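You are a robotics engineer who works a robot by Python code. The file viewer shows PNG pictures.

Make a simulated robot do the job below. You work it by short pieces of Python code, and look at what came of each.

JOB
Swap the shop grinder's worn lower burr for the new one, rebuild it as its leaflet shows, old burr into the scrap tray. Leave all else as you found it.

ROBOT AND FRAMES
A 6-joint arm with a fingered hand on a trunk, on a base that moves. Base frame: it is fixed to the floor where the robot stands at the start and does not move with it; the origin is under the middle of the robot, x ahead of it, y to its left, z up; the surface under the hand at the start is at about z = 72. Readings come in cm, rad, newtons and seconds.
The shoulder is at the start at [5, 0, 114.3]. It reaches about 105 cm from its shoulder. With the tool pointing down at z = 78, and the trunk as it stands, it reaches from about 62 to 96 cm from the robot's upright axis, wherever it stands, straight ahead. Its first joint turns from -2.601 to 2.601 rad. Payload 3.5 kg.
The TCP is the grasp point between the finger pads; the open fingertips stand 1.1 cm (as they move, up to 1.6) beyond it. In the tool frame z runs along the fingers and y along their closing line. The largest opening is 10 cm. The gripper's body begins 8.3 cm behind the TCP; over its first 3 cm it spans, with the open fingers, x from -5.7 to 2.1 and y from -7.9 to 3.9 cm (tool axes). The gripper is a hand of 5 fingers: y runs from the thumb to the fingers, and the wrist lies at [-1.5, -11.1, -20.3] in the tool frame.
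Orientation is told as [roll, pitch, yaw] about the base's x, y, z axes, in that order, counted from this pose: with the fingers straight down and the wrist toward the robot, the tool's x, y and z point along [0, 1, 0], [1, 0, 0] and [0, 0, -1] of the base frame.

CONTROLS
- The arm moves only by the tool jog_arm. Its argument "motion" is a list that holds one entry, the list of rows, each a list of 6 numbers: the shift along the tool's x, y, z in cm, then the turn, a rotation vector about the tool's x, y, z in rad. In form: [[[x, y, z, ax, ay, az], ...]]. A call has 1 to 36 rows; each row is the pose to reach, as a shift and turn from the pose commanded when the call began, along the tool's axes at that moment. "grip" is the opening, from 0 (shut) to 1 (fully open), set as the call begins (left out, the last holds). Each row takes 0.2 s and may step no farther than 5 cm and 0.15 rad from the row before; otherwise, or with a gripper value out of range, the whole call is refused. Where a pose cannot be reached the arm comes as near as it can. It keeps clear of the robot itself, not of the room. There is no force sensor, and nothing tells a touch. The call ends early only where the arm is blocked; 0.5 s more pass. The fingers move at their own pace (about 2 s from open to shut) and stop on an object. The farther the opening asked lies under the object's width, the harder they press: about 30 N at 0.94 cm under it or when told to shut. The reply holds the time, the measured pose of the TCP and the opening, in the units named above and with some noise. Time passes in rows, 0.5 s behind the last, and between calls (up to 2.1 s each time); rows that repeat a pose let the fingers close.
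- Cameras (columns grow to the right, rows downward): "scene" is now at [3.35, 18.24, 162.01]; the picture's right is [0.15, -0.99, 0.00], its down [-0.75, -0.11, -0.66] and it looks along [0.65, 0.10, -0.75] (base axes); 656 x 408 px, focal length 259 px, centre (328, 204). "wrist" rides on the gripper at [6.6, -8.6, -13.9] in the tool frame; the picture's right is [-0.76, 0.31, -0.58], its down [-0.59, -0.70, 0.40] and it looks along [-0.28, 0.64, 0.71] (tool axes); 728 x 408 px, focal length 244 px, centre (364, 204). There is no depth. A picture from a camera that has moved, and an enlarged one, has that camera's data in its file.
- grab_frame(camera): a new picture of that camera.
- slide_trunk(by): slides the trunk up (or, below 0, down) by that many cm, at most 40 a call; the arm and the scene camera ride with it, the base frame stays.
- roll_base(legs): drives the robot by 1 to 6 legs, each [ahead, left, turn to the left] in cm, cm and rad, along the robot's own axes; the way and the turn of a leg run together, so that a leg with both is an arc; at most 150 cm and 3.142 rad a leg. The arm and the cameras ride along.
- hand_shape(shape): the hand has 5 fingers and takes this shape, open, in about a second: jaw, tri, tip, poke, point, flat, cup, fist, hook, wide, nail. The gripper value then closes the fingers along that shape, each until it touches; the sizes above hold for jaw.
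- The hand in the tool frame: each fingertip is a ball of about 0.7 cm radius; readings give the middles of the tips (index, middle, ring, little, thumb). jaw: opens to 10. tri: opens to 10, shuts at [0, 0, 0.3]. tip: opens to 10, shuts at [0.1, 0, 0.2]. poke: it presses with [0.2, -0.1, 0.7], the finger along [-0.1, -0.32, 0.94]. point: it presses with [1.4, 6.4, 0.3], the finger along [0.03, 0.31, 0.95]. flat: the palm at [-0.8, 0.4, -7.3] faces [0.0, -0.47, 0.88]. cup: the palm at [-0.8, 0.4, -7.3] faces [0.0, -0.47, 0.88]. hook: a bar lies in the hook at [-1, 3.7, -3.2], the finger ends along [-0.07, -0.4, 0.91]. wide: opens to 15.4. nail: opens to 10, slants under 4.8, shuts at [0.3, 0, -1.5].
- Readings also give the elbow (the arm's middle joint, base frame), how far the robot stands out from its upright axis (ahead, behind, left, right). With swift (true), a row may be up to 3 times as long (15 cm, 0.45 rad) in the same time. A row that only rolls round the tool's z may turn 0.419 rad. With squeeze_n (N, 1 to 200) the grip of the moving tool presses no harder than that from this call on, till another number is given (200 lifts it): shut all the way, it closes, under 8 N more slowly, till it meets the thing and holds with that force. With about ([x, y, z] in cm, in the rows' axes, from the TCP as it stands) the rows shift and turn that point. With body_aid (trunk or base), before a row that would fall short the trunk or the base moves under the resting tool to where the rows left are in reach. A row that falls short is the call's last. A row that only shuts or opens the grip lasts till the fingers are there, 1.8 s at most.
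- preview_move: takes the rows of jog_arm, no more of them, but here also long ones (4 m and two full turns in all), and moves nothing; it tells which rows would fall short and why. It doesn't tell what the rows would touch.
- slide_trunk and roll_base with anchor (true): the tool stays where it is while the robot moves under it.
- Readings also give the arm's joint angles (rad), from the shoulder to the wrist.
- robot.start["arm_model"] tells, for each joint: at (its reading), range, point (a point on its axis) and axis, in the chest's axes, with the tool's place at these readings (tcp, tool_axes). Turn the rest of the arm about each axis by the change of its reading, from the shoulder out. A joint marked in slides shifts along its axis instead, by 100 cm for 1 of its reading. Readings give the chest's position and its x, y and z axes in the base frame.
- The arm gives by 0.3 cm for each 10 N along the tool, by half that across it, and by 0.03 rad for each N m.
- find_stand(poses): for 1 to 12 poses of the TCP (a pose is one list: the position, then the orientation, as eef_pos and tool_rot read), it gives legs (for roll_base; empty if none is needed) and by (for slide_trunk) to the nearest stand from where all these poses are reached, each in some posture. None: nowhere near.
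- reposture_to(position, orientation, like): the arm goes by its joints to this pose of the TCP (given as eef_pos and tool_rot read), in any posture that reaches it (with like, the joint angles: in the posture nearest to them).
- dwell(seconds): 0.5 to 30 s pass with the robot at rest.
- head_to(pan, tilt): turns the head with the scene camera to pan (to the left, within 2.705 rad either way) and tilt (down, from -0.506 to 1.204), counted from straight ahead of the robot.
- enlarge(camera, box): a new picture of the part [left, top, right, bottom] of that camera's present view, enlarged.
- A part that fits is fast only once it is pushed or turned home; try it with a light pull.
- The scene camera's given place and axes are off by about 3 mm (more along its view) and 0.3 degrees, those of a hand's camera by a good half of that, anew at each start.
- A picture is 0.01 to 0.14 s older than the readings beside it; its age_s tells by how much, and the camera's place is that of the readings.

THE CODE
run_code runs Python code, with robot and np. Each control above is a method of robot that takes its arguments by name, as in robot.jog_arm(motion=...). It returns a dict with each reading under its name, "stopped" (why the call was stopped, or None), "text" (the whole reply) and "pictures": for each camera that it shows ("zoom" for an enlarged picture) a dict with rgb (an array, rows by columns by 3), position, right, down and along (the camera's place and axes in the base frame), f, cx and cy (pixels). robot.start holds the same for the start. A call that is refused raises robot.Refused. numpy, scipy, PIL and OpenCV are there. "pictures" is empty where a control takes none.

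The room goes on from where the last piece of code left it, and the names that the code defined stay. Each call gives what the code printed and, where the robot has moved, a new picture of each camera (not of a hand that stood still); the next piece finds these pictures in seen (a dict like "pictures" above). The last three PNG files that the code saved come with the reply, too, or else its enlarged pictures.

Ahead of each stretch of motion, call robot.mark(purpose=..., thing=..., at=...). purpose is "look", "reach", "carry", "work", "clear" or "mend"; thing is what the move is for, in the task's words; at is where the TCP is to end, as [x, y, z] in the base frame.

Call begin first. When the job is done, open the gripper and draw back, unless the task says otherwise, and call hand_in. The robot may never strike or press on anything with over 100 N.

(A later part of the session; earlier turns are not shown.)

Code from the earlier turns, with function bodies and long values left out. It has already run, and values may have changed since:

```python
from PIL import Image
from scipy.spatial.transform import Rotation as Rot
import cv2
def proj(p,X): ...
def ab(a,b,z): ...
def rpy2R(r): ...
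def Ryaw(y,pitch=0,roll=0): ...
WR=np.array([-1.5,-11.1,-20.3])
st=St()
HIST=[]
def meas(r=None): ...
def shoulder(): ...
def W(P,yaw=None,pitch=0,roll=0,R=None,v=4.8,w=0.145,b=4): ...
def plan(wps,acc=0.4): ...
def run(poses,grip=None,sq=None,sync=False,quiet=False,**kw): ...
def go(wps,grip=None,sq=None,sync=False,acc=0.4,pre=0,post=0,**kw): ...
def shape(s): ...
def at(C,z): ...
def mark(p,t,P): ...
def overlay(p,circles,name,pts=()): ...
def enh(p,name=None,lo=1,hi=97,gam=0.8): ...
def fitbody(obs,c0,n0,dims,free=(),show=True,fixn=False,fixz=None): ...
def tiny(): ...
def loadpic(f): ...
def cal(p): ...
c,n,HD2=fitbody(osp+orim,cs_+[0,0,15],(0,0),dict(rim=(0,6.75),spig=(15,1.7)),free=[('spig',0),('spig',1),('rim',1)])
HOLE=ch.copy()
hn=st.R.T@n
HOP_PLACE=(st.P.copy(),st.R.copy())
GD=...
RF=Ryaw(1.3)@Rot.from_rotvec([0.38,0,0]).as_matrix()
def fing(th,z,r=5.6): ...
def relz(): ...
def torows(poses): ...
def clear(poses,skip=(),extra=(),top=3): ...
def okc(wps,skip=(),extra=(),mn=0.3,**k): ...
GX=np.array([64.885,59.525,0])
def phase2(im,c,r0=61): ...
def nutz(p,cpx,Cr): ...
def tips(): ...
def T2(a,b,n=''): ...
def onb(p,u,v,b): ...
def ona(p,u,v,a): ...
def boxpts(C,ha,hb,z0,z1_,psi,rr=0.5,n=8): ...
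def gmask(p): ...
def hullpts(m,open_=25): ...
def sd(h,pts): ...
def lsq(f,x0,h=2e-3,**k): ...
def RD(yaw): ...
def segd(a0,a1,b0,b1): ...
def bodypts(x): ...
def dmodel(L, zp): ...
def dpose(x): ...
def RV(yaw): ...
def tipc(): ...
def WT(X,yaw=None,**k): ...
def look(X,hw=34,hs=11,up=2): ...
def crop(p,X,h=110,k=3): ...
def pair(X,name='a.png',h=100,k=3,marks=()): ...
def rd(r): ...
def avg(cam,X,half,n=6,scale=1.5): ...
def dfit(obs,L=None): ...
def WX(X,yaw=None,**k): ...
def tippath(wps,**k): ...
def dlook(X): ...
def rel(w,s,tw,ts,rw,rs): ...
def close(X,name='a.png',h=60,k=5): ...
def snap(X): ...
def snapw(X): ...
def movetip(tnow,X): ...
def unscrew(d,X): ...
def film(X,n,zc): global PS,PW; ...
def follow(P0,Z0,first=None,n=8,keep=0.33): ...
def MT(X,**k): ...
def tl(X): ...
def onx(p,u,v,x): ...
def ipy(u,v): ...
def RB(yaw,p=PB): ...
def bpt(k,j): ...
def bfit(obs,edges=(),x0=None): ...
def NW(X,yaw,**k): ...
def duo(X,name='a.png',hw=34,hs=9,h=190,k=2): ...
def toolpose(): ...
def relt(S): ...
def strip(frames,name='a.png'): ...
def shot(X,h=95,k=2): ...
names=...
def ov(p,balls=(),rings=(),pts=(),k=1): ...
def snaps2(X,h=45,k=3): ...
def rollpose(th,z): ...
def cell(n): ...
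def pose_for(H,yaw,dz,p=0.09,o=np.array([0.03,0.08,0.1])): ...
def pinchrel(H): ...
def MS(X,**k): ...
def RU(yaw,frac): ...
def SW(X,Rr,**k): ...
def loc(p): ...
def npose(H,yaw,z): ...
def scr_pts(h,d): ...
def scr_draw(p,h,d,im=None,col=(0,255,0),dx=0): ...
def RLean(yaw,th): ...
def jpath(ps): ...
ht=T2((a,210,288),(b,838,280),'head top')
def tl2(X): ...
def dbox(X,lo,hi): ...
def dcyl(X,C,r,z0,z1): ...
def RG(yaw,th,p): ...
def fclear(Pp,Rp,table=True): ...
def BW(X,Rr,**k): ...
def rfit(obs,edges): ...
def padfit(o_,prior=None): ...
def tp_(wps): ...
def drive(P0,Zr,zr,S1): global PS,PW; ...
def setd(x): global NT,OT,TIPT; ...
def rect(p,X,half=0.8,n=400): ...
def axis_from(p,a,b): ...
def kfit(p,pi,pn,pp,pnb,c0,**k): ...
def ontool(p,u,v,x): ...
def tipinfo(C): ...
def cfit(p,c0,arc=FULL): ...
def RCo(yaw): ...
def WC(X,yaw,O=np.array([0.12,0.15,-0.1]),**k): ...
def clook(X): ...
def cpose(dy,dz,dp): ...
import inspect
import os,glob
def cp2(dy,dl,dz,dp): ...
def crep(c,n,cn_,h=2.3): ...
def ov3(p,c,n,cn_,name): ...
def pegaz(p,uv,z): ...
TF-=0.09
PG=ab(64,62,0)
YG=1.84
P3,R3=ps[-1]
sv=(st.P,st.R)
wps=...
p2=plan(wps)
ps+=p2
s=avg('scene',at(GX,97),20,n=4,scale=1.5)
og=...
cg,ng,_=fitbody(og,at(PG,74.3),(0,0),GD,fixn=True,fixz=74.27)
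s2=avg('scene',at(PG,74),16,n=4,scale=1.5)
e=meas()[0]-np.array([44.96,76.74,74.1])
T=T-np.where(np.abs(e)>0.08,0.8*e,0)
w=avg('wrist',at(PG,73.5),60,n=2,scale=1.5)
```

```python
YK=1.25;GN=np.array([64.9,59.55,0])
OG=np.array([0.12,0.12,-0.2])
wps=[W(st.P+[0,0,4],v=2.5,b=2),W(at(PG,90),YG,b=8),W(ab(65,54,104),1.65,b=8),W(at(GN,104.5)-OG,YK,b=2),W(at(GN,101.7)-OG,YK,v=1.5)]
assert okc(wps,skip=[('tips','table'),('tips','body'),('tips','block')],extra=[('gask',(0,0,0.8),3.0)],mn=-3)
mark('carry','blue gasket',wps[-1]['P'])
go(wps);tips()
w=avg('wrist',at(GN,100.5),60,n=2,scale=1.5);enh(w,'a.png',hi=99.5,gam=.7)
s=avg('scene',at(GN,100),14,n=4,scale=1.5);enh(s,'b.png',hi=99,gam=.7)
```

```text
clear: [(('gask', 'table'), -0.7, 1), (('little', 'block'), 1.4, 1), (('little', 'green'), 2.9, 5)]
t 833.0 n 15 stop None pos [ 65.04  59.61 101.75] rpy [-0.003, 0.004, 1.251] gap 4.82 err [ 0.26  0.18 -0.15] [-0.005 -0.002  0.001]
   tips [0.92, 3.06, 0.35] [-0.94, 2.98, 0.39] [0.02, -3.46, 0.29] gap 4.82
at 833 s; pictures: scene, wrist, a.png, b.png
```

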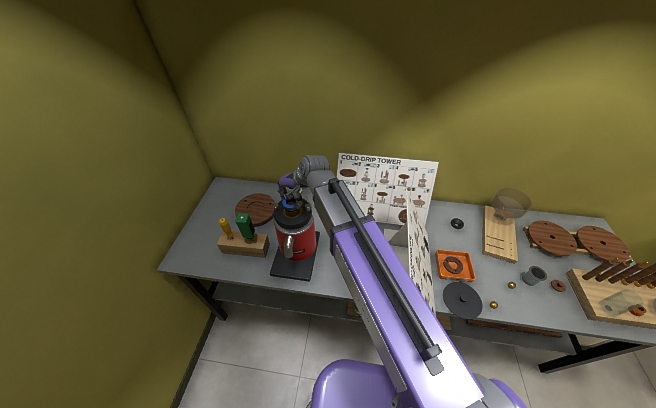

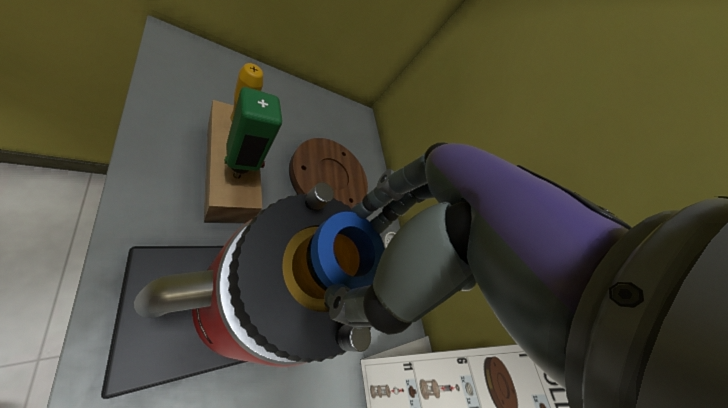

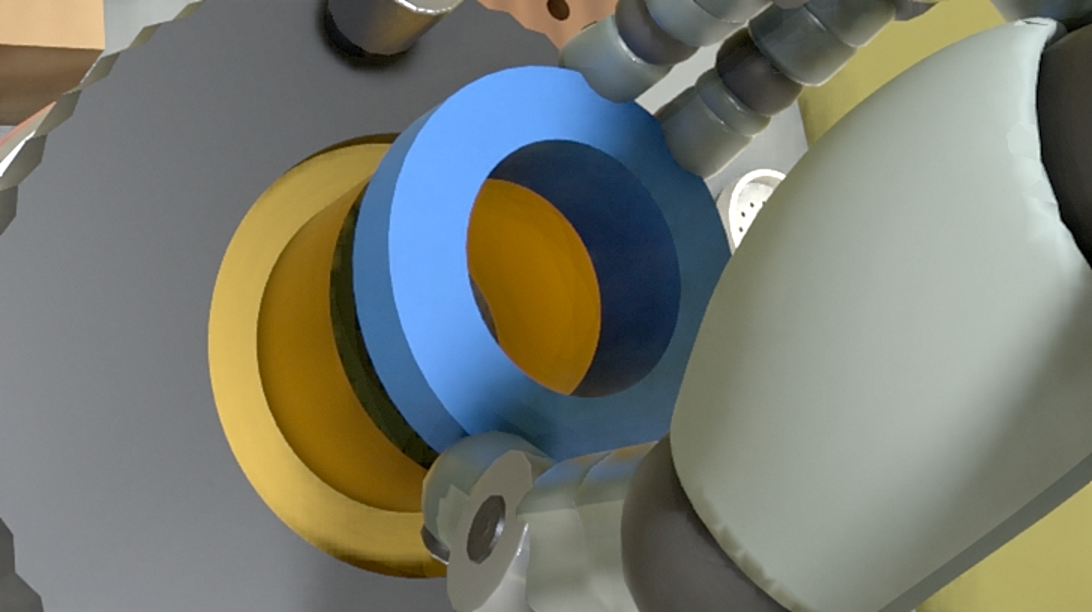

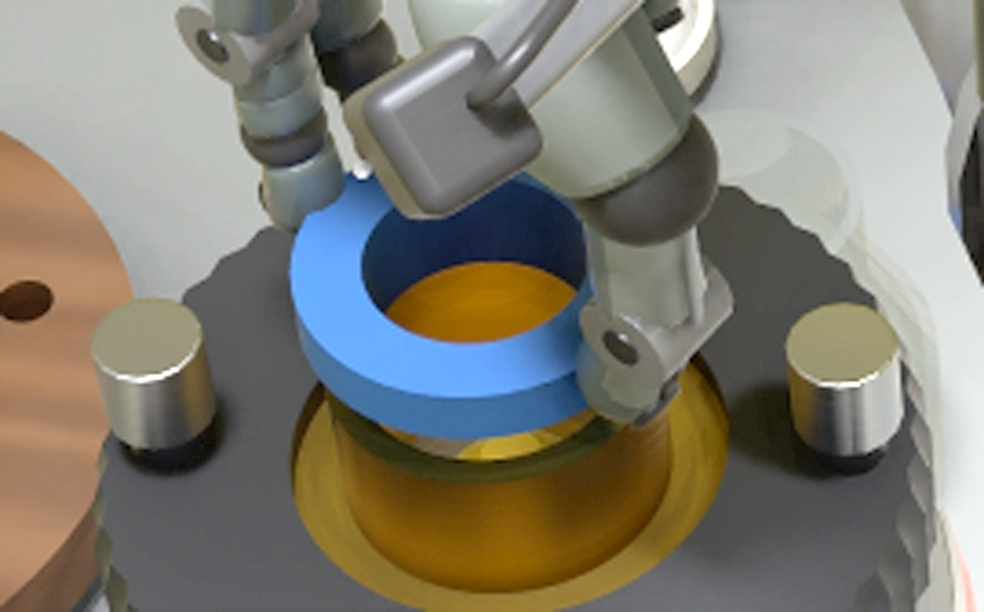

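```python
og=[(w,'o',[(389,240),(400,170),(440,105),(500,71),(550,66),(400,320),(430,385),(465,428),(700,180),(725,240)]),(w,'i',[(467,240),(480,185),(520,147),(570,140),(625,165),(668,225),(679,295),(660,360),(615,394),(570,394),(510,355),(478,295)]),(w,'b',[(353,260),(362,195),(385,155),(362,330),(392,395),(432,448)]),(w,'ib',[(490,178),(540,195),(585,245),(601,310),(590,370)]),
    (s,'o',[(290,272),(305,225),(300,315),(335,362),(400,391),(470,397),(540,387),(580,370)]),(s,'i',[(362,268),(375,230),(375,305),(415,335),(470,343),(530,333),(575,300),(575,210),(530,180)]),(s,'b',[(300,335),(330,393),(390,428),(470,439),(545,428),(585,405)]),(s,'ib',[(385,308),(420,275),(480,260),(540,268),(578,290)])]
GD=dict(o=(0,2.88),i=(0,1.79),b=(0.98,2.9),ib=(2.15,1.86))
cg,ng,_=fitbody(og,at(GN,102),(0,0),GD)
on=[(w,'n',[(331,290),(338,235),(358,195),(340,355),(372,418),(410,458)]),(w,'nb',[(257,340),(268,275),(300,222),(345,192),(268,410),(305,472),(360,503),(415,512)]),(w,'h',[(208,345),(222,265),(260,195),(320,152),(385,134),(220,420),(262,495),(330,555),(410,577)]),
    (s,'n',[(330,405),(360,445),(420,475),(490,482),(560,472),(620,440)]),(s,'nb',[(350,510),(390,560),(450,588),(520,592),(590,575),(645,530),(668,470)]),(s,'h',[(291,470),(300,415),(305,520),(350,575),(420,607),(600,600),(670,555),(715,490),(728,430),(712,375)])]
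ND2=dict(n=(0,2.7),nb=(2.72,2.7),h=(2.19,3.63))
cn2,_,_=fitbody(on,at(GN,99.1),(0,0),ND2,fixn=True)
print('plug bottom - neck top',cg-2.12*ng-cn2,'top',cg-cn2,'tilt',ng)
P,R=meas();print('in tool',R.T@(cg-P),R.T@ng)
overlay(w,[(cg,2.88),(cg,1.79),(cn2,2.7)],'a.png')
```

```text
c [ 64.83   59.614 101.553] n [ 0.011 -0.023  1.   ] {'o': [0.0, 2.88], 'i': [0.0, 1.79], 'b': [0.98, 2.9], 'ib': [2.15, 1.86]} res 0.05 0.109
c [64.958 59.631 99.034] n [ 0. -0.  1.] {'n': [0.0, 2.7], 'nb': [2.72, 2.7], 'h': [2.19, 3.63]} res 0.059 0.196
plug bottom - neck top [-0.152  0.032  0.4  ] top [-0.129 -0.017  2.519] tilt [ 0.011 -0.023  1.   ]
in tool [ 0.202 -0.061  0.196] [-0.021 -0.022 -1.   ]
at 833 s; pictures: a.png
```

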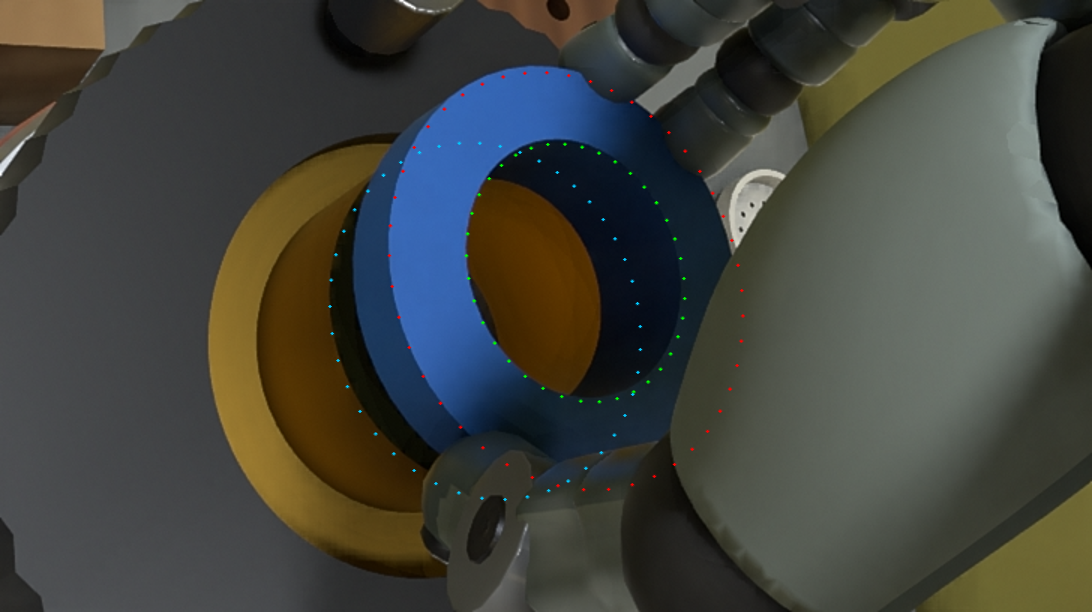

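```python
P0=st.P.copy();R0=st.R
ps=[(P0+[0.13,-0.02,dz],R0) for dz in (-0.1,-0.45,-0.9,-1.4,-1.8,-2.0)]
mark('carry','blue gasket',ps[-1][0])
run(ps);tips();tipinfo(cn2)
w=avg('wrist',at(GN,99.8),60,n=2,scale=1.5);enh(w,'a.png',hi=99.5,gam=.7)
s=avg('scene',at(GN,100),14,n=4,scale=1.5);enh(s,'b.png',hi=99,gam=.7)
```

```text
t 834.4 n 6 stop None pos [ 65.12  59.57 100.1 ] rpy [-0.001, -0.001, 1.25] gap 4.83 err [0.21 0.16 0.2 ] [-0.    -0.001  1.25 ]
   tips [0.92, 3.06, 0.35] [-0.94, 2.98, 0.39] [0.07, -3.37, 0.31] gap 4.83
tip z [99.75, 99.71, 105.55, 106.26, 99.79] tip r [3.02, 2.98, 3.17, 3.77, 3.54]
at 834 s; pictures: scene, wrist, a.png, b.png
```

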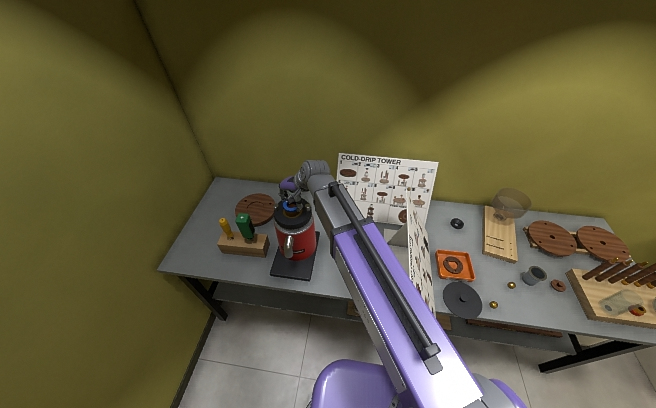

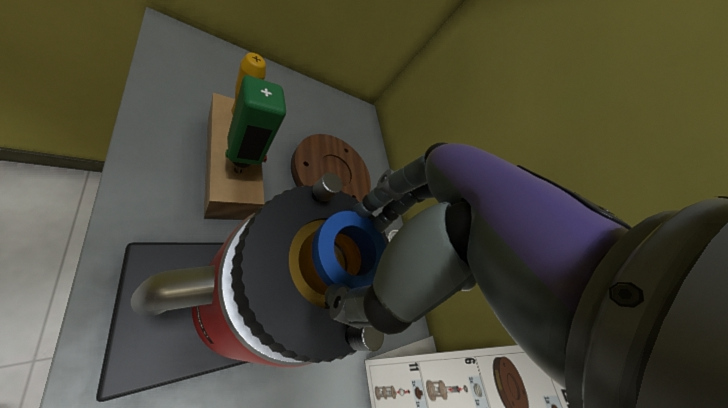

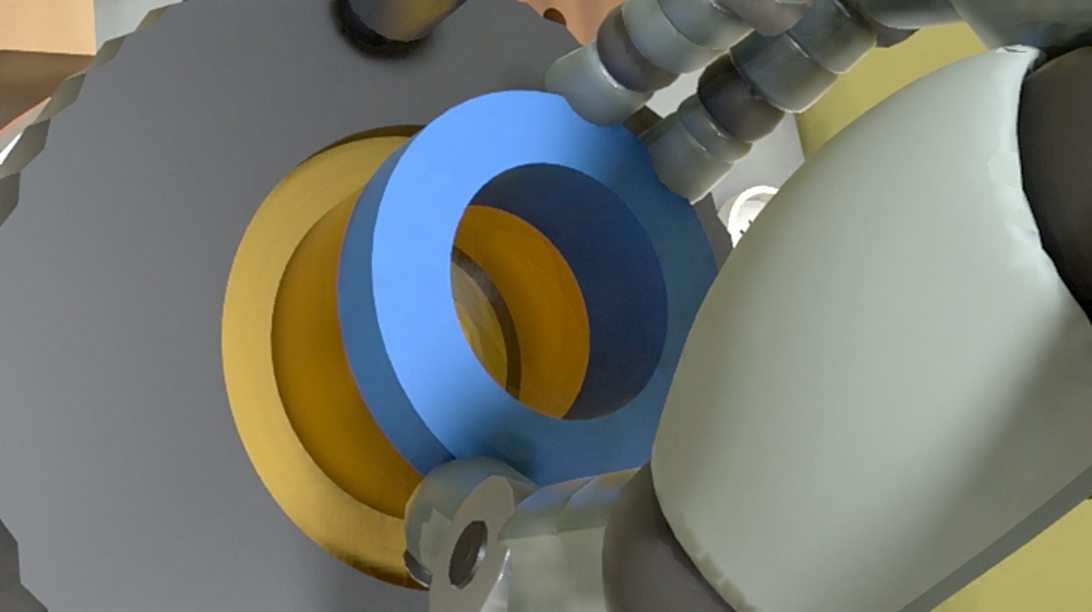

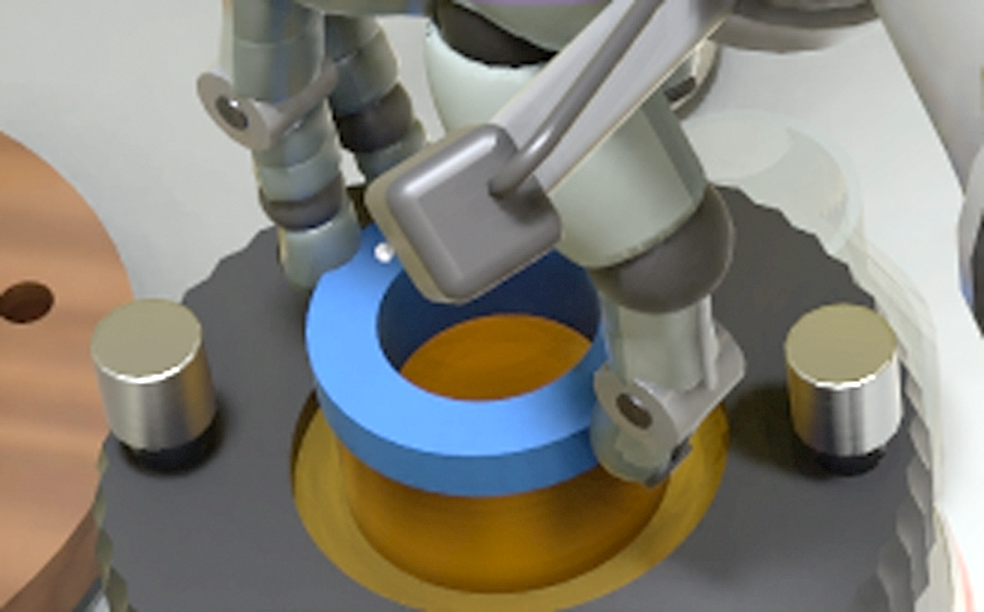

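```python
og=[(w,'o',[(372,265),(384,195),(422,130),(485,95),(535,90),(385,345),(415,410),(450,452),(690,205),(712,262)]),(w,'i',[(450,265),(463,210),(503,171),(553,163),(610,188),(655,248),(667,320),(648,385),(603,417),(558,417),(495,380),(461,320)]),(w,'b',[(338,285),(347,220),(372,178),(347,355),(377,420),(417,472)]),(w,'ib',[(472,204),(525,220),(572,270),(589,335),(577,395)]),
    (s,'o',[(306,330),(320,283),(316,375),(350,420),(415,450),(485,455),(555,444),(595,427)]),(s,'i',[(378,327),(390,290),(391,364),(430,393),(486,401),(546,391),(590,358),(590,270)]),(s,'b',[(316,393),(346,451),(405,486),(485,496),(560,486),(598,464)]),(s,'ib',[(400,365),(435,330),(495,313),(555,322),(592,344)])]
cg,ng,_=fitbody(og,at(GN,100),(0,0),GD)
on=[(w,'nb',[(271,335),(282,275),(312,225),(352,195),(282,408),(320,472),(375,508)]),(w,'h',[(221,340),(235,258),(272,190),(335,143),(400,125),(234,420),(276,500),(345,562),(410,587)]),
    (s,'nb',[(350,510),(390,560),(450,588),(520,592),(590,575),(645,530)]),(s,'h',[(291,470),(300,415),(305,520),(350,575),(420,607),(600,600),(670,555),(715,490),(728,430)])]
cn3,_,_=fitbody(on,at(GN,99.1),(0,0),ND2,fixn=True)
print('top - neck',cg-cn3,cg-cn2,'tilt',ng);tiny()
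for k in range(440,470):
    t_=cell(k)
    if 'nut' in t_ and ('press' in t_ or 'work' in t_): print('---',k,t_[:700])
```

```text
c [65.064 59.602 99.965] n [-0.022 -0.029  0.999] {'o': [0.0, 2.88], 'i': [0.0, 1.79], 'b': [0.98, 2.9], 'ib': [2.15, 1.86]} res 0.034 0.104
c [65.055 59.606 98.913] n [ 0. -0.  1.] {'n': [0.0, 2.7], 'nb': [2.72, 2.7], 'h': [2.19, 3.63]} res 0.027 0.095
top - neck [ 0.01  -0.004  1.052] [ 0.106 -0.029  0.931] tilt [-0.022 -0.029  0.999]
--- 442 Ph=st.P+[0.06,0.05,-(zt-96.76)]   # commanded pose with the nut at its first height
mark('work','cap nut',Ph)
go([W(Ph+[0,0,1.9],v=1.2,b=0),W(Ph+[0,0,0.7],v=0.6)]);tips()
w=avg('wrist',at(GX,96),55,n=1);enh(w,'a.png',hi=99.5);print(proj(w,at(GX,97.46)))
at 834 s; pictures: t.png
```

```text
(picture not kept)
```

```python
Pg=st.P.copy()
mark('work','blue gasket',Pg-[0,0,0.5])
run([(Pg-[0,0,0.25],R0),(Pg-[0,0,0.5],R0)]);tips()
z1=meas()[0][2]
run([(Pg+[0,0,0.1],R0),(Pg+[0,0,0.55],R0),(Pg+[0,0,0.75],R0)]);tips();print('rose',meas()[0][2]-z1)
w=avg('wrist',at(GN,99.8),60,n=2,scale=1.5);enh(w,'a.png',hi=99.5,gam=.7)
s=avg('scene',at(GN,100),14,n=4,scale=1.5);enh(s,'b.png',hi=99,gam=.7)
```

```text
t 835.1 n 2 stop None pos [ 65.05  59.61 100.04] rpy [-0.005, -0.004, 1.249] gap 4.9 err [0.14 0.2  0.64] [-0.002 -0.007  1.249]
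   tips [0.92, 3.06, 0.35] [-0.88, 2.97, 0.32] [0.07, -3.37, 0.31] gap 4.9
t 836.1 n 3 stop None pos [ 64.92  59.52 100.41] rpy [-0.002, 0.001, 1.251] gap 4.89 err [ 0.01  0.11 -0.24] [-0.002 -0.     1.251]
   tips [0.92, 3.06, 0.35] [-0.93, 3.13, 0.46] [0.07, -3.37, 0.31] gap 4.89
rose 0.36999999999999034
at 836 s; pictures: scene, wrist, a.png, b.png
```

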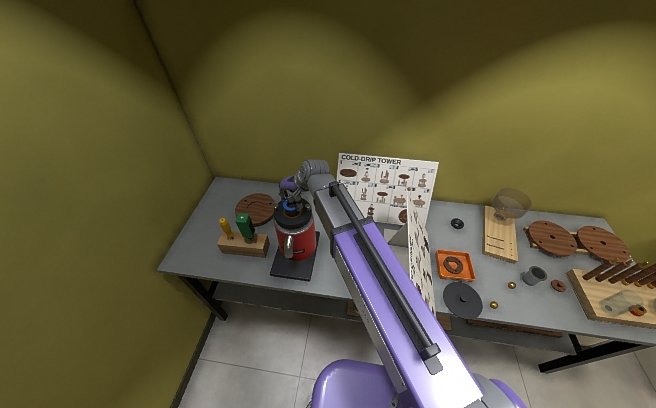

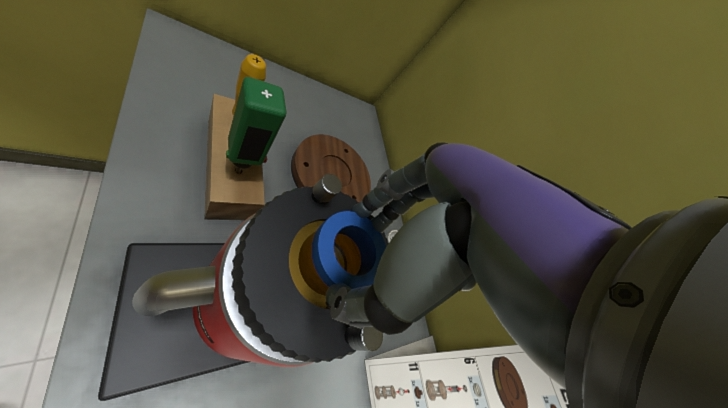

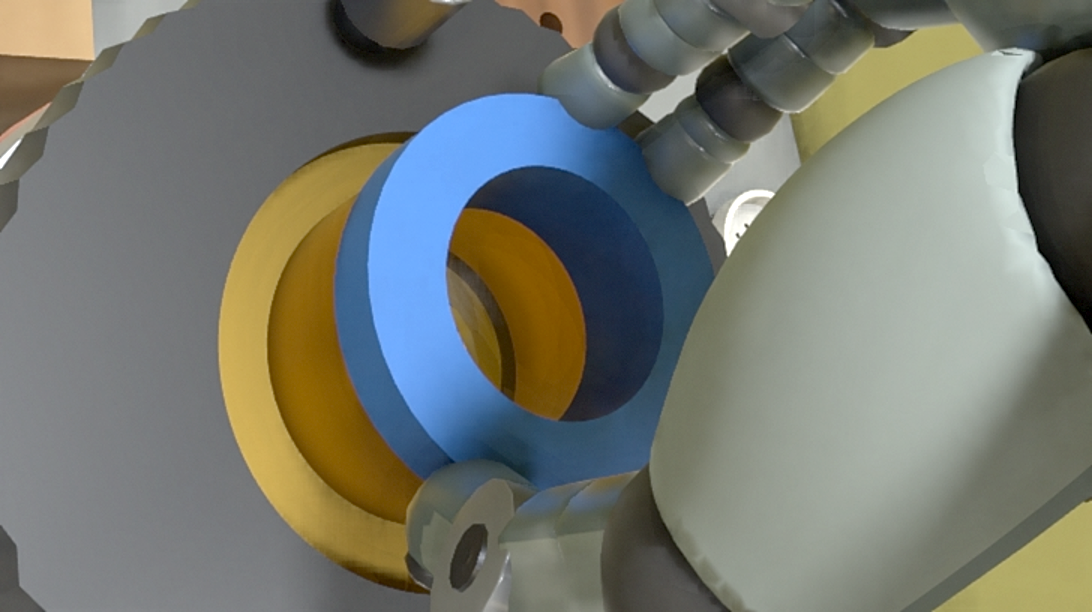

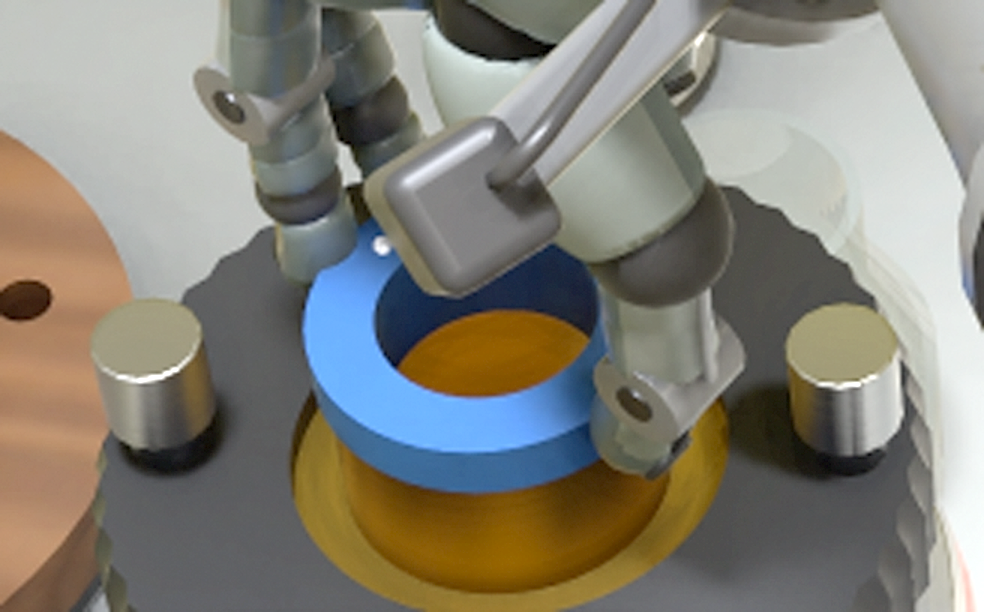

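```python
mark('work','blue gasket',Pg-[0,0,0.6])
run([(Pg+[0,0,0.2],R0),(Pg-[0,0,0.3],R0),(Pg-[0,0,0.7],R0)]);tips()
mark('clear','blue gasket',Pg+[0,0,5])
run([(Pg-[0,0,0.1],R0),(Pg+[0,0,0.2],R0),(Pg+[0,0,0.5],R0),(Pg+[0,0,2.0],R0),(Pg+[0,0,4.5],R0)],grip=0.7);tips()
w=avg('wrist',at(GN,99.8),60,n=2,scale=1.5);enh(w,'a.png',hi=99.5,gam=.7)
s=avg('scene',at(GN,100),14,n=4,scale=1.5);enh(s,'b.png',hi=99,gam=.7)
```

```text
t 837.2 n 3 stop None pos [65.2  59.52 99.51] rpy [-0.007, -0.003, 1.25] gap 4.66 err [0.29 0.11 0.31] [-0.004 -0.007  1.25 ]
   tips [0.8, 2.94, 0.4] [-0.91, 2.84, 0.35] [-0.11, -3.0, 0.18] gap 4.66
t 838.9 n 5 stop None pos [ 65.11  59.57 104.27] rpy [-0.005, 0.003, 1.25] gap 6.9 err [ 0.2   0.16 -0.13] [-0.006 -0.001  1.25 ]
   tips [0.79, 4.19, 0.41] [-0.66, 4.15, 0.24] [0.01, -4.32, 0.32] gap 6.9
at 839 s; pictures: scene, wrist, a.png, b.png
```

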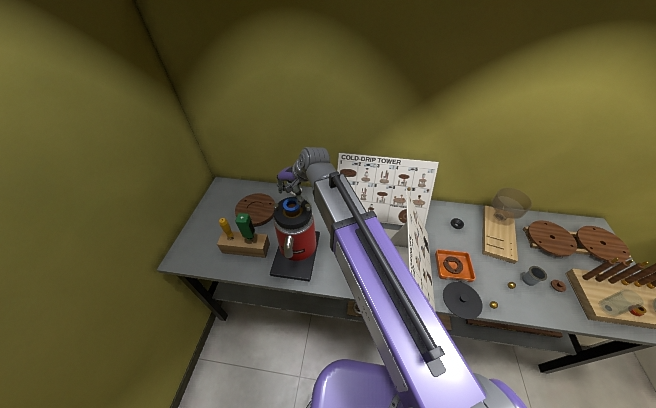

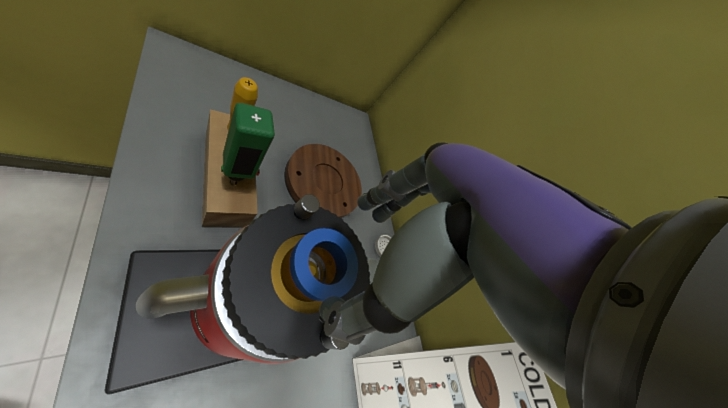

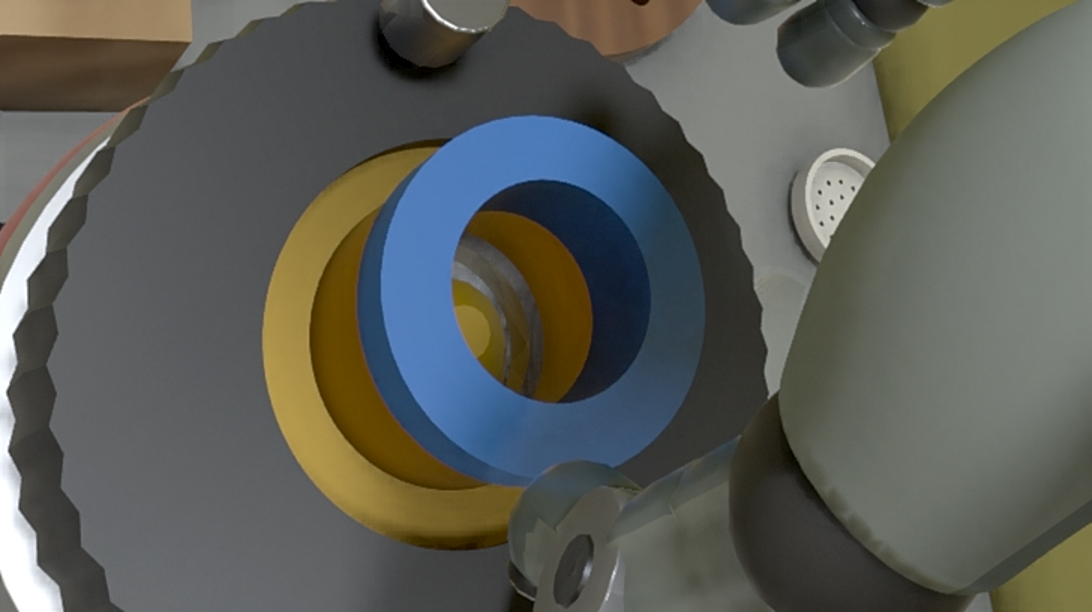

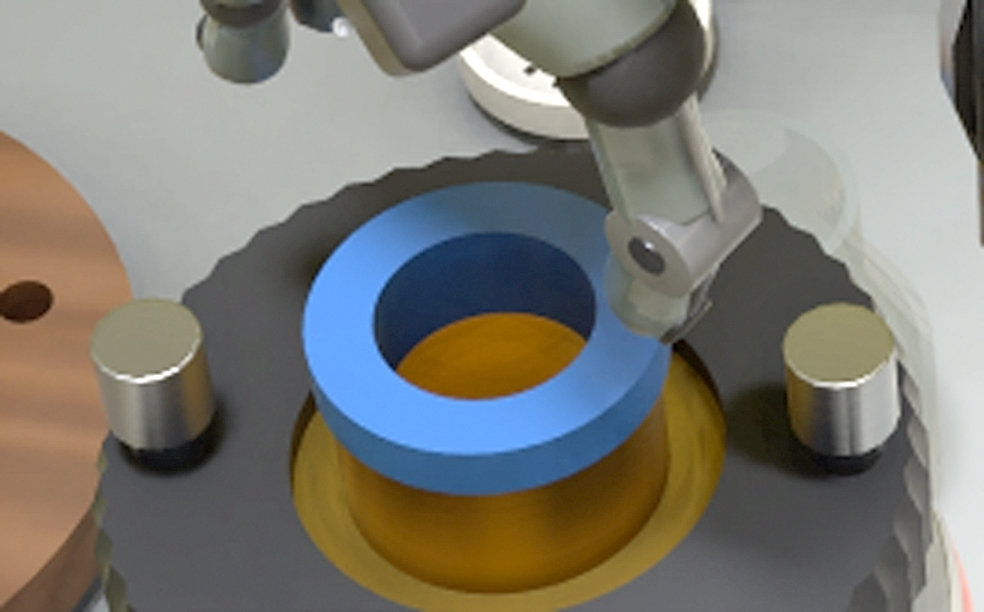

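```python
og=[(w,'o',[(381,290),(395,205),(445,143),(520,115),(600,132),(670,195),(703,280),(695,370),(650,440),(400,370),(450,442),(510,473)]),(w,'i',[(452,285),(468,220),(515,183),(570,184),(625,222),(650,290),(635,360),(585,400),(530,397),(475,355)]),(w,'b',[(358,300),(370,235),(370,375),(410,438),(470,477)]),(w,'ib',[(485,210),(535,222),(578,265),(593,325),(578,380)]),
    (s,'o',[(303,330),(320,270),(380,210),(480,181),(570,192),(314,375),(350,420),(415,449),(485,454),(555,442),(620,410),(660,360)]),(s,'i',[(374,325),(395,270),(450,237),(520,233),(578,260),(595,305),(388,364),(428,393),(484,400),(545,388)]),(s,'b',[(314,393),(344,451),(403,485),(483,495),(560,485),(630,448)]),(s,'ib',[(400,365),(435,330),(495,312),(555,322),(585,340)])]
cg,ng,_=fitbody(og,at(GN,100),(0,0),GD)
on=[(w,'nb',[(309,330),(318,275),(345,230),(320,395),(355,450),(410,482),(470,490)]),(w,'h',[(262,340),(275,265),(312,200),(370,156),(440,139),(275,415),(315,485),(380,537),(450,550),(500,544)]),
    (s,'nb',[(350,510),(390,560),(450,588),(520,592),(590,575),(645,530)]),(s,'h',[(291,470),(300,415),(305,520),(350,575),(420,607),(600,600),(670,555),(715,490),(728,430)])]
cn3,_,_=fitbody(on,at(GN,99.1),(0,0),ND2,fixn=True);print(cg-cn3)
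fs=sorted(glob.glob('pics/*_zoom.json'),key=lambda f:int(os.path.basename(f).split('_')[0]))
L=[]
for f in fs[:110]:
    p=loadpic(f);u_,v_=proj(p,at(GX,100));D=np.linalg.norm(p['position']-at(GX,100))
    if 0<u_<p['rgb'].shape[1] and 0<v_<p['rgb'].shape[0] and p['f']/D>12: L.append((f[5:8],round(p['f']/D),int(u_),int(v_),np.round(p['position']).tolist()))
print(L)
sh_=avg('scene',at(HOLE,81),24,n=4,scale=1.5);enh(sh_,'b.png',hi=99,gam=.7)
print(HOP_PLACE,HOLE,HD2,ht,hn,shoulder())
```

```text
c [ 64.935  59.564 100.097] n [-0.016 -0.028  0.999] {'o': [0.0, 2.88], 'i': [0.0, 1.79], 'b': [0.98, 2.9], 'ib': [2.15, 1.86]} res 0.026 0.125
c [64.937 59.537 99.058] n [ 0. -0.  1.] {'n': [0.0, 2.7], 'nb': [2.72, 2.7], 'h': [2.19, 3.63]} res 0.038 0.13
[-0.002  0.026  1.039]
[('009', 14, 319, 243, [3.0, 18.0, 162.0]), ('024', 18, 348, 297, [22.0, 20.0, 162.0]), ('025', 13, 312, 33, [22.0, 20.0, 162.0]), ('032', 16, 291, 243, [59.0, 50.0, 134.0]), ('033', 12, 353, 385, [21.0, 20.0, 162.0]), ('062', 13, 312, 212, [22.0, 20.0, 168.0]), ('075', 21, 388, 192, [56.0, 53.0, 131.0]), ('076', 18, 308, 137, [21.0, 20.0, 168.0]), ('082', 12, 362, 189, [54.0, 47.0, 124.0]), ('084', 13, 313, 212, [21.0, 20.0, 168.0]), ('088', 13, 313, 235, [21.0, 20.0, 168.0]), ('090', 17, 258, 308, [54.0, 47.0, 129.0]), ('091', 18, 356, 330, [21.0, 20.0, 168.0]), ('097', 36, 246, 381, [54.0, 47.0, 129.0]), ('099', 14, 575, 142, [21.0, 20.0, 168.0]), ('109', 14, 575, 142, [22.0, 20.0, 168.0]), ('132', 22, 319, 161, [22.0, 20.0, 168.0]), ('140', 58, 217, 375, [58.0, 51.0, 118.0]), ('142', 14, 575, 146, [21.0, 20.0, 168.0]), ('145', 39, 351, 170, [58.0, 51.0, 118.0]), ('147', 27, 304, 211, [21.0, 20.0, 168.0]), ('158', 14, 575, 146, [21.0, 20.0, 168.0]), ('165', 23, 317, 161, [21.0, 20.0, 168.0]), ('177', 14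, 575, 146, [21.0, 20.0, 168.0]), ('182', 23, 321, 176, [21.0, 20.0, 168.0]), ('187', 32, 398, 169, [56.0, 58.0, 113.0]), ('190', 33, 398, 168, [57.0, 55.0, 112.0]), ('194', 36, 397, 179, [61.0, 55.0, 113.0]), ('196', 13, 309, 126, [21.0, 20.0, 168.0]), ('200', 26, 403, 169, [58.0, 48.0, 113.0]), ('202', 21, 309, 127, [21.0, 20.0, 168.0]), ('205', 12, 300, 93, [21.0, 20.0, 168.0]), ('213', 36, 398, 178, [61.0, 55.0, 112.0]), ('225', 14, 575, 146, [21.0, 20.0, 168.0]), ('228', 21, 380, 196, [62.0, 55.0, 117.0]), ('230', 15, 327, 204, [21.0, 20.0, 168.0]), ('233', 40, 394, 180, [62.0, 55.0, 117.0]), ('235', 29, 314, 149, [21.0, 20.0, 168.0]), ('239', 20, 328, 204, [21.0, 20.0, 168.0]), ('243', 24, 316, 158, [22.0, 20.0, 168.0]), ('246', 39, 388, 170, [63.0, 52.0, 117.0]), ('248', 29, 314, 149, [22.0, 20.0, 168.0]), ('250', 29, 314, 149, [22.0, 20.0, 168.0]), ('253', 29, 314, 148, [22.0, 20.0, 168.0]), ('256', 29, 314, 148, [22.0, 20.0, 168.0])]
(array([109.341, -19.342,  85.125]), array([[-0.243,  0.946,  0.213],
       [ 0.969,  0.246,  0.01 ],
       [-0.043,  0.209, -0.977]])) [115.861 -18.521  74.826] {'rim': [0, np.float64(6.990359442308664)], 'spig': [np.float64(13.962913223944797), np.float64(1.6472680361694232)]} [ 97.581 -10.265  72.572] [-0.043  0.209 -0.977] [ 22.263   6.447 120.627]
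at 839 s; pictures: b.png
```

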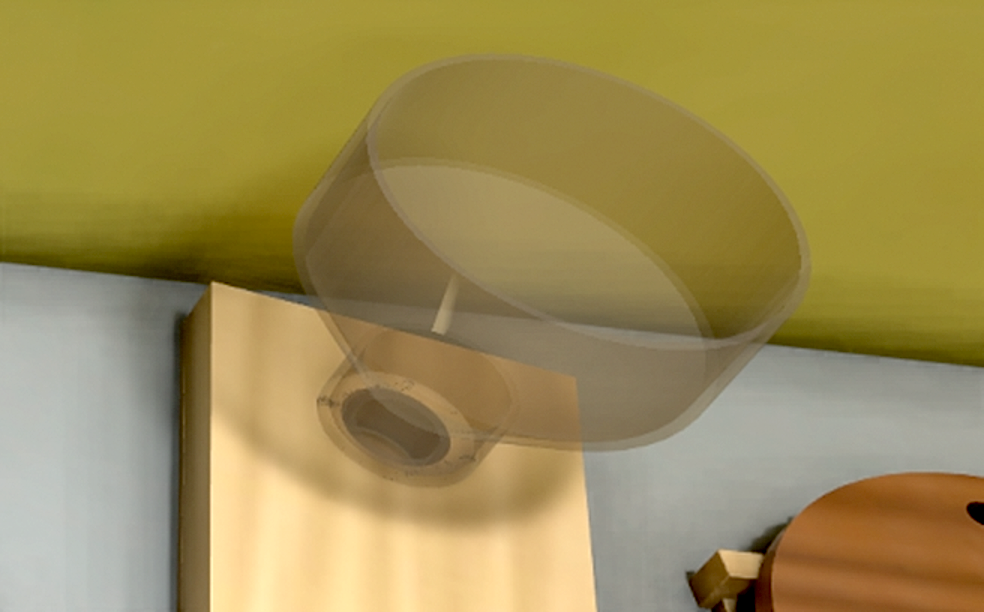

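```python
oh=[(sh_,'rim',[(367,140),(378,100),(415,68),(490,53),(580,65),(670,100),(750,160),(800,225),(810,275),(790,318),(740,346),(660,350),(570,328),(480,280),(410,220),(378,175)]),(sh_,'neck',[(317,403),(330,435),(370,470),(420,486),(460,482),(478,465)])]
ch_,nh_,dh_=fitbody(oh,at(HOLE,87.1),(0,0),dict(rim=(0,6.75),neck=(12.3,2.65)))
ch2,nh2,dh2=fitbody(oh,at(HOLE,87.1),(0,0),dict(rim=(0,6.75),neck=(12.3,2.65)),fixz=87.1,free=[('rim',1),('neck',1)])
ims=[]
for k in ('075','076'):
    p=cal(loadpic('pics/%s_zoom.json'%k));q=enh(p,hi=99,gam=.7);q=dict(q)
    overlay(q,[(cg,2.88),(cg-[0,0,1.0],2.9),(at(cg,96.93),3.63)],'t.png');im=np.array(Image.open('t.png'))
    u_,v_=proj(p,cg);u_,v_=int(u_),int(v_);ims.append(cv2.resize(im[max(v_-110,0):v_+110,u_-120:u_+120],(720,660),interpolation=cv2.INTER_CUBIC))
Image.fromarray(np.hstack(ims)).save('a.png');tiny()
```

```text
c [115.895 -18.627  87.144] n [ 0.02  -0.012  1.   ] {'rim': [0.0, 6.75], 'neck': [12.3, 2.65]} res 0.046 0.088
c [115.957 -18.649  87.1  ] n [ 0.011 -0.012  1.   ] {'rim': [0.0, 6.72], 'neck': [12.3, 2.74]} res 0.035 0.076
at 839 s; pictures: a.png, t.png
```

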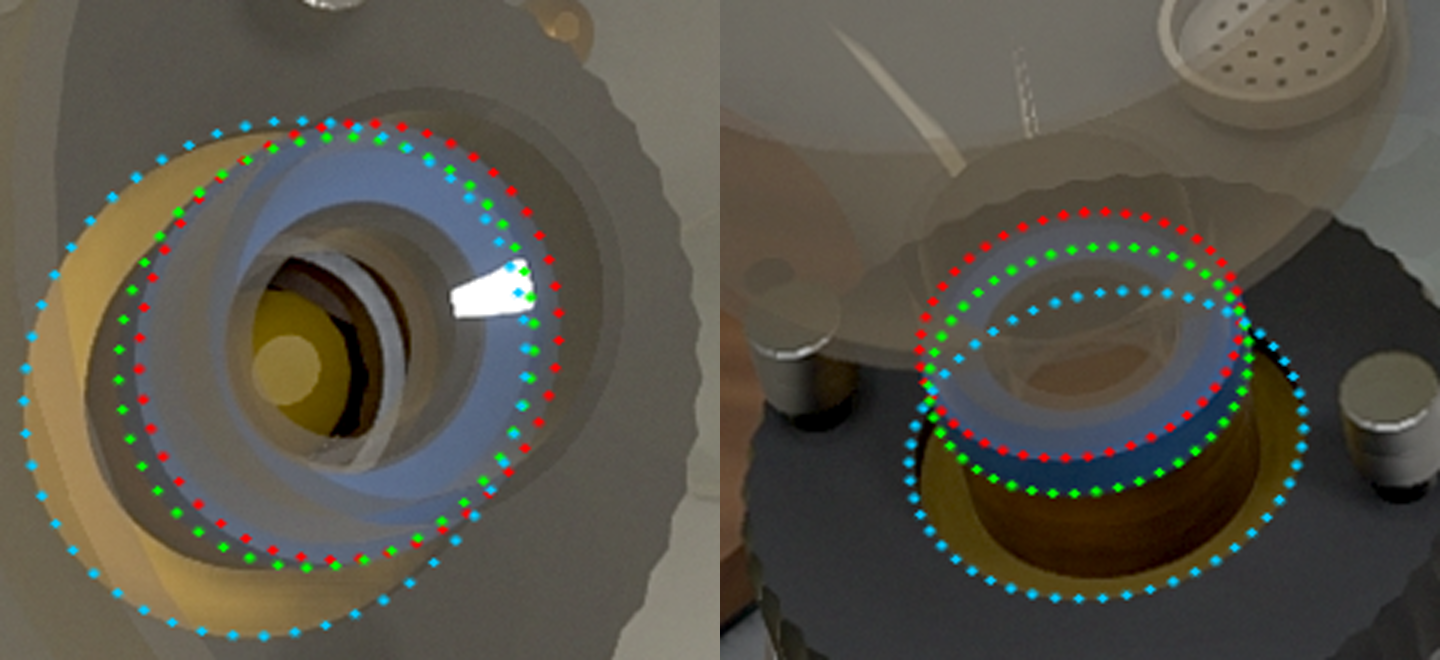

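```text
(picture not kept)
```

```python
Ph,Rh=HOP_PLACE
h_=[h for h in HIST if np.linalg.norm(h[0]-Ph)<0.3];print([(np.round(h[2],2).tolist(),h[4],h[5]) for h in h_])
wps=[W(st.P+[1.5,-3,2.2],1.25,b=3),W(ab(84,22,107),1.1,b=10),W(ab(92,-5,106.5),0.75,b=15),W(ab(98,-38,102),R=Rot.from_rotvec([0,0,0.1]).as_matrix()@Rh,b=10),W(Ph+[0,0,7.5],R=Rh,b=3),W(Ph,R=Rh,v=2.5)]
print(len(plan(wps)))
good=okc(wps,skip=['hopper']);print(good)
ps=plan(wps);print([round(float(np.linalg.norm(P+R@WR-shoulder())),1) for P,R in ps])
```

```text
[([109.2, -19.24, 84.9], 0.01, 46.3), ([109.24, -19.25, 84.72], 0.15, 47.2)]
36
clear: [(('tips', 'leafF'), 6.5, 18), (('tips', 'body'), 9.7, 1), (('thMCP', 'leafF'), 11.6, 17)]
rows 36 L 58.7..80.6 bend 0.72..1.86 el -0.22..0.10
would fall short: row 8, 9, 10, 11, 12, 13, 14, 15, 16, 17, 18, 19, 20, 21, 22, 23 (row 8: the arm would meet the robot's body; short by 0.4 cm and 0.14 rad; another posture of the arm reaches the last pose; with body_aid the robot looks for a place from which
False
[58.7, 59.2, 60.2, 61.4, 62.7, 64.2, 65.7, 67.2, 68.7, 69.9, 69.3, 69.0, 68.9, 69.1, 69.5, 70.3, 71.2, 72.1, 72.8, 73.3, 73.3, 73.0, 72.7, 72.4, 72.1, 71.9, 71.8, 71.8, 72.3, 73.8, 76.1, 78.5, 79.5, 80.0, 80.4, 80.6]
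at 839 s; pictures: scene, wrist, t.png
```

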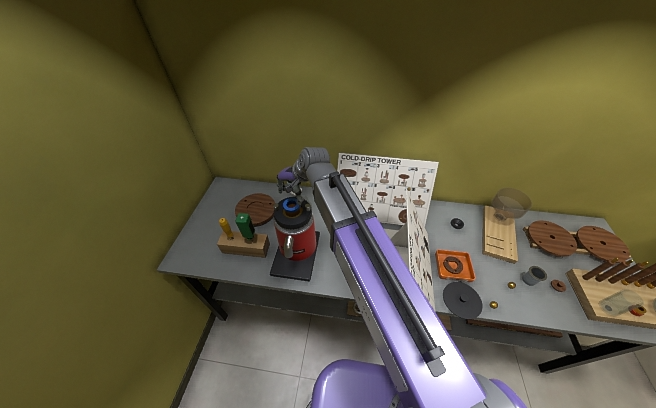

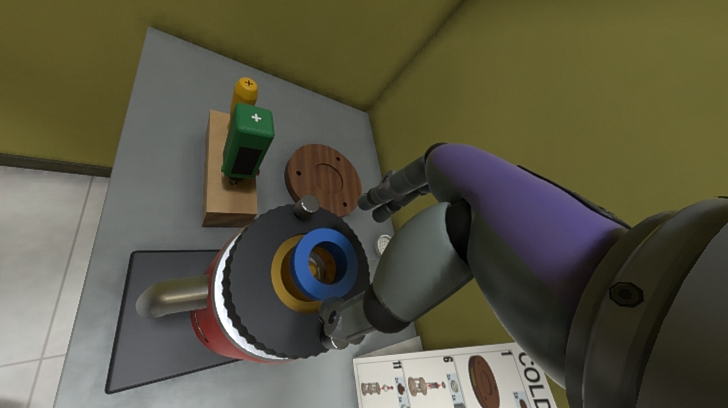

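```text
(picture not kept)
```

```python
def RH(yaw): return Rot.from_rotvec([0,0,yaw-0.25]).as_matrix()@Rh
wps=[W(st.P+[2.5,-3,1.8],R=RB(1.15,-0.08),b=3),W(ab(84,22,105.5),R=RH(0.85),b=10),W(ab(91,-5,105),R=RH(0.55),b=15),W(ab(98,-38,101),R=RH(0.3),b=10),W(Ph+[0,0,7.5],R=Rh,b=3),W(Ph,R=Rh,v=2.5)]
print(len(plan(wps)))
good=okc(wps,skip=['hopper']);print(good)
ps=plan(wps);print([round(float(np.linalg.norm(P+R@WR-shoulder())),1) for P,R in ps])
print(robot.preview_move(motion=[torows(ps[:36])])['text'][:400])
```

```text
38
clear: [(('tips', 'leafF'), 5.0, 24), (('thMCP', 'leafF'), 9.1, 23), (('tips', 'body'), 9.7, 1)]
rows 38 L 50.3..80.6 bend 0.72..1.71 el -0.22..0.07
would fall short: row 8, 9, 10, 11 (row 8: the arm would meet the robot's body; short by 0.5 cm and 0.14 rad; another posture of the arm reaches the last pose; with body_aid the robot looks for a place from which the rows are in reach)
False
[58.6, 59.1, 60.1, 61.3, 62.7, 64.3, 66.1, 67.9, 69.4, 67.3, 65.2, 63.2, 61.1, 59.0, 57.0, 55.2, 53.5, 52.0, 50.8, 50.3, 50.6, 51.3, 52.3, 53.6, 55.2, 57.1, 59.2, 61.5, 64.1, 66.8, 69.7, 72.7, 75.6, 78.3, 79.5, 80.0, 80.4, 80.6]
would fall short: row 8, 9, 10, 11 (row 8: the arm would meet the robot's body; short by 0.5 cm and 0.14 rad; another posture of the arm reaches the last pose; with body_aid the robot looks for a place from which the rows are in reach)
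fingertips at the last pose, as now bent (base frame): [[113.2, -17.5, 89.1], [113.5, -19.1, 89.3], [107.4, -22.0, 92.4], [107.6, -22.9, 93.4], [105.3, -20.4, 87.5]
at 839 s; pictures: scene, wrist, t.png
```

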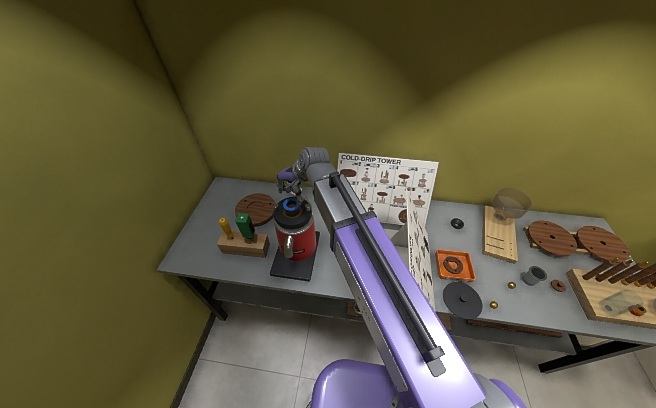

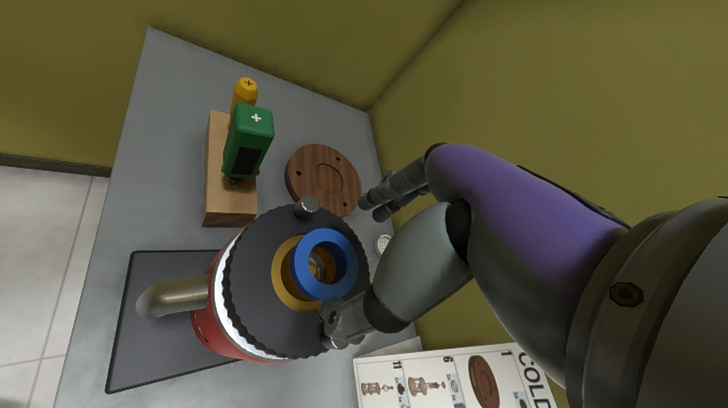

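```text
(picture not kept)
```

```python
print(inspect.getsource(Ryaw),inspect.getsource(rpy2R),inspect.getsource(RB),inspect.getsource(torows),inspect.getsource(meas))
R0=np.array([[0,1,0],[1,0,0],[0,0,-1.]])
print(np.round(st.R,3),np.round(Ryaw(1.25),3),np.round(meas()[1],3))
import types
used=set()
for k_,f_ in list(globals().items()):
    if isinstance(f_,types.FunctionType) and k_ in 'plan torows run go W Wo ok okc clear check shoulder ab toab at uy Ryaw RB rpy2R R2rpy meas cal proj onz ray tri zat zoom avg enh fitbody align lfpose lfcorners RL roll_to roll T2 overlay circ mark tips tipinfo ik'.split():
        def names(c):
            o=set(c.co_names)
            for x in c.co_consts:
                if isinstance(x,types.CodeType): o|=names(x)
            return o
        used|=names(f_.__code__)
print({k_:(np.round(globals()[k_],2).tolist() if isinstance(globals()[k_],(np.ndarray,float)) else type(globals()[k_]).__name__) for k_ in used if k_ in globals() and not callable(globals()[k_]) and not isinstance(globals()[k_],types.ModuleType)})
```

```text
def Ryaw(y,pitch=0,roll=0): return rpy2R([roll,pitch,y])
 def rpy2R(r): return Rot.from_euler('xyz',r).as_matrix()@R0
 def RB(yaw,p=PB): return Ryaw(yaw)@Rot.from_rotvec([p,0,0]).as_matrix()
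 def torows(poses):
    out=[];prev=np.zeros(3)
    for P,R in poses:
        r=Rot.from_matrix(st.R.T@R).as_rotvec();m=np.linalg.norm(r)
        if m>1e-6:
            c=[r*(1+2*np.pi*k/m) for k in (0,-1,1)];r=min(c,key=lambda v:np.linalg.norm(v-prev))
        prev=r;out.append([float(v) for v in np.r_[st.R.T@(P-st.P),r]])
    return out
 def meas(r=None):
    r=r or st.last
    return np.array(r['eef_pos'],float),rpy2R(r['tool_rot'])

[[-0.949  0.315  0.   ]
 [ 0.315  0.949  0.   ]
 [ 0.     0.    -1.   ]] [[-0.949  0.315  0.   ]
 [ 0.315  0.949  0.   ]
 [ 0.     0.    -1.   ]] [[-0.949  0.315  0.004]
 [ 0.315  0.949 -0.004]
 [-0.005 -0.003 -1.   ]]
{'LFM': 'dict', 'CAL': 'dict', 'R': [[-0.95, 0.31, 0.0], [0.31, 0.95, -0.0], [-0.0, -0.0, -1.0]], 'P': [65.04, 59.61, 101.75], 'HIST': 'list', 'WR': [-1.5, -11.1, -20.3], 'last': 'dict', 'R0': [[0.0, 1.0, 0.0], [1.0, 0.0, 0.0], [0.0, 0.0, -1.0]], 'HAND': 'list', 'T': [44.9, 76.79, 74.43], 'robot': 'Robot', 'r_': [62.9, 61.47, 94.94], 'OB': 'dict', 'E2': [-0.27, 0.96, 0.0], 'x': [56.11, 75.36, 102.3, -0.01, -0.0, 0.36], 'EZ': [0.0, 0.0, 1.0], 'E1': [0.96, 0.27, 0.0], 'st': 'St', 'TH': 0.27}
at 839 s; pictures: none, as the robot has not moved
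```

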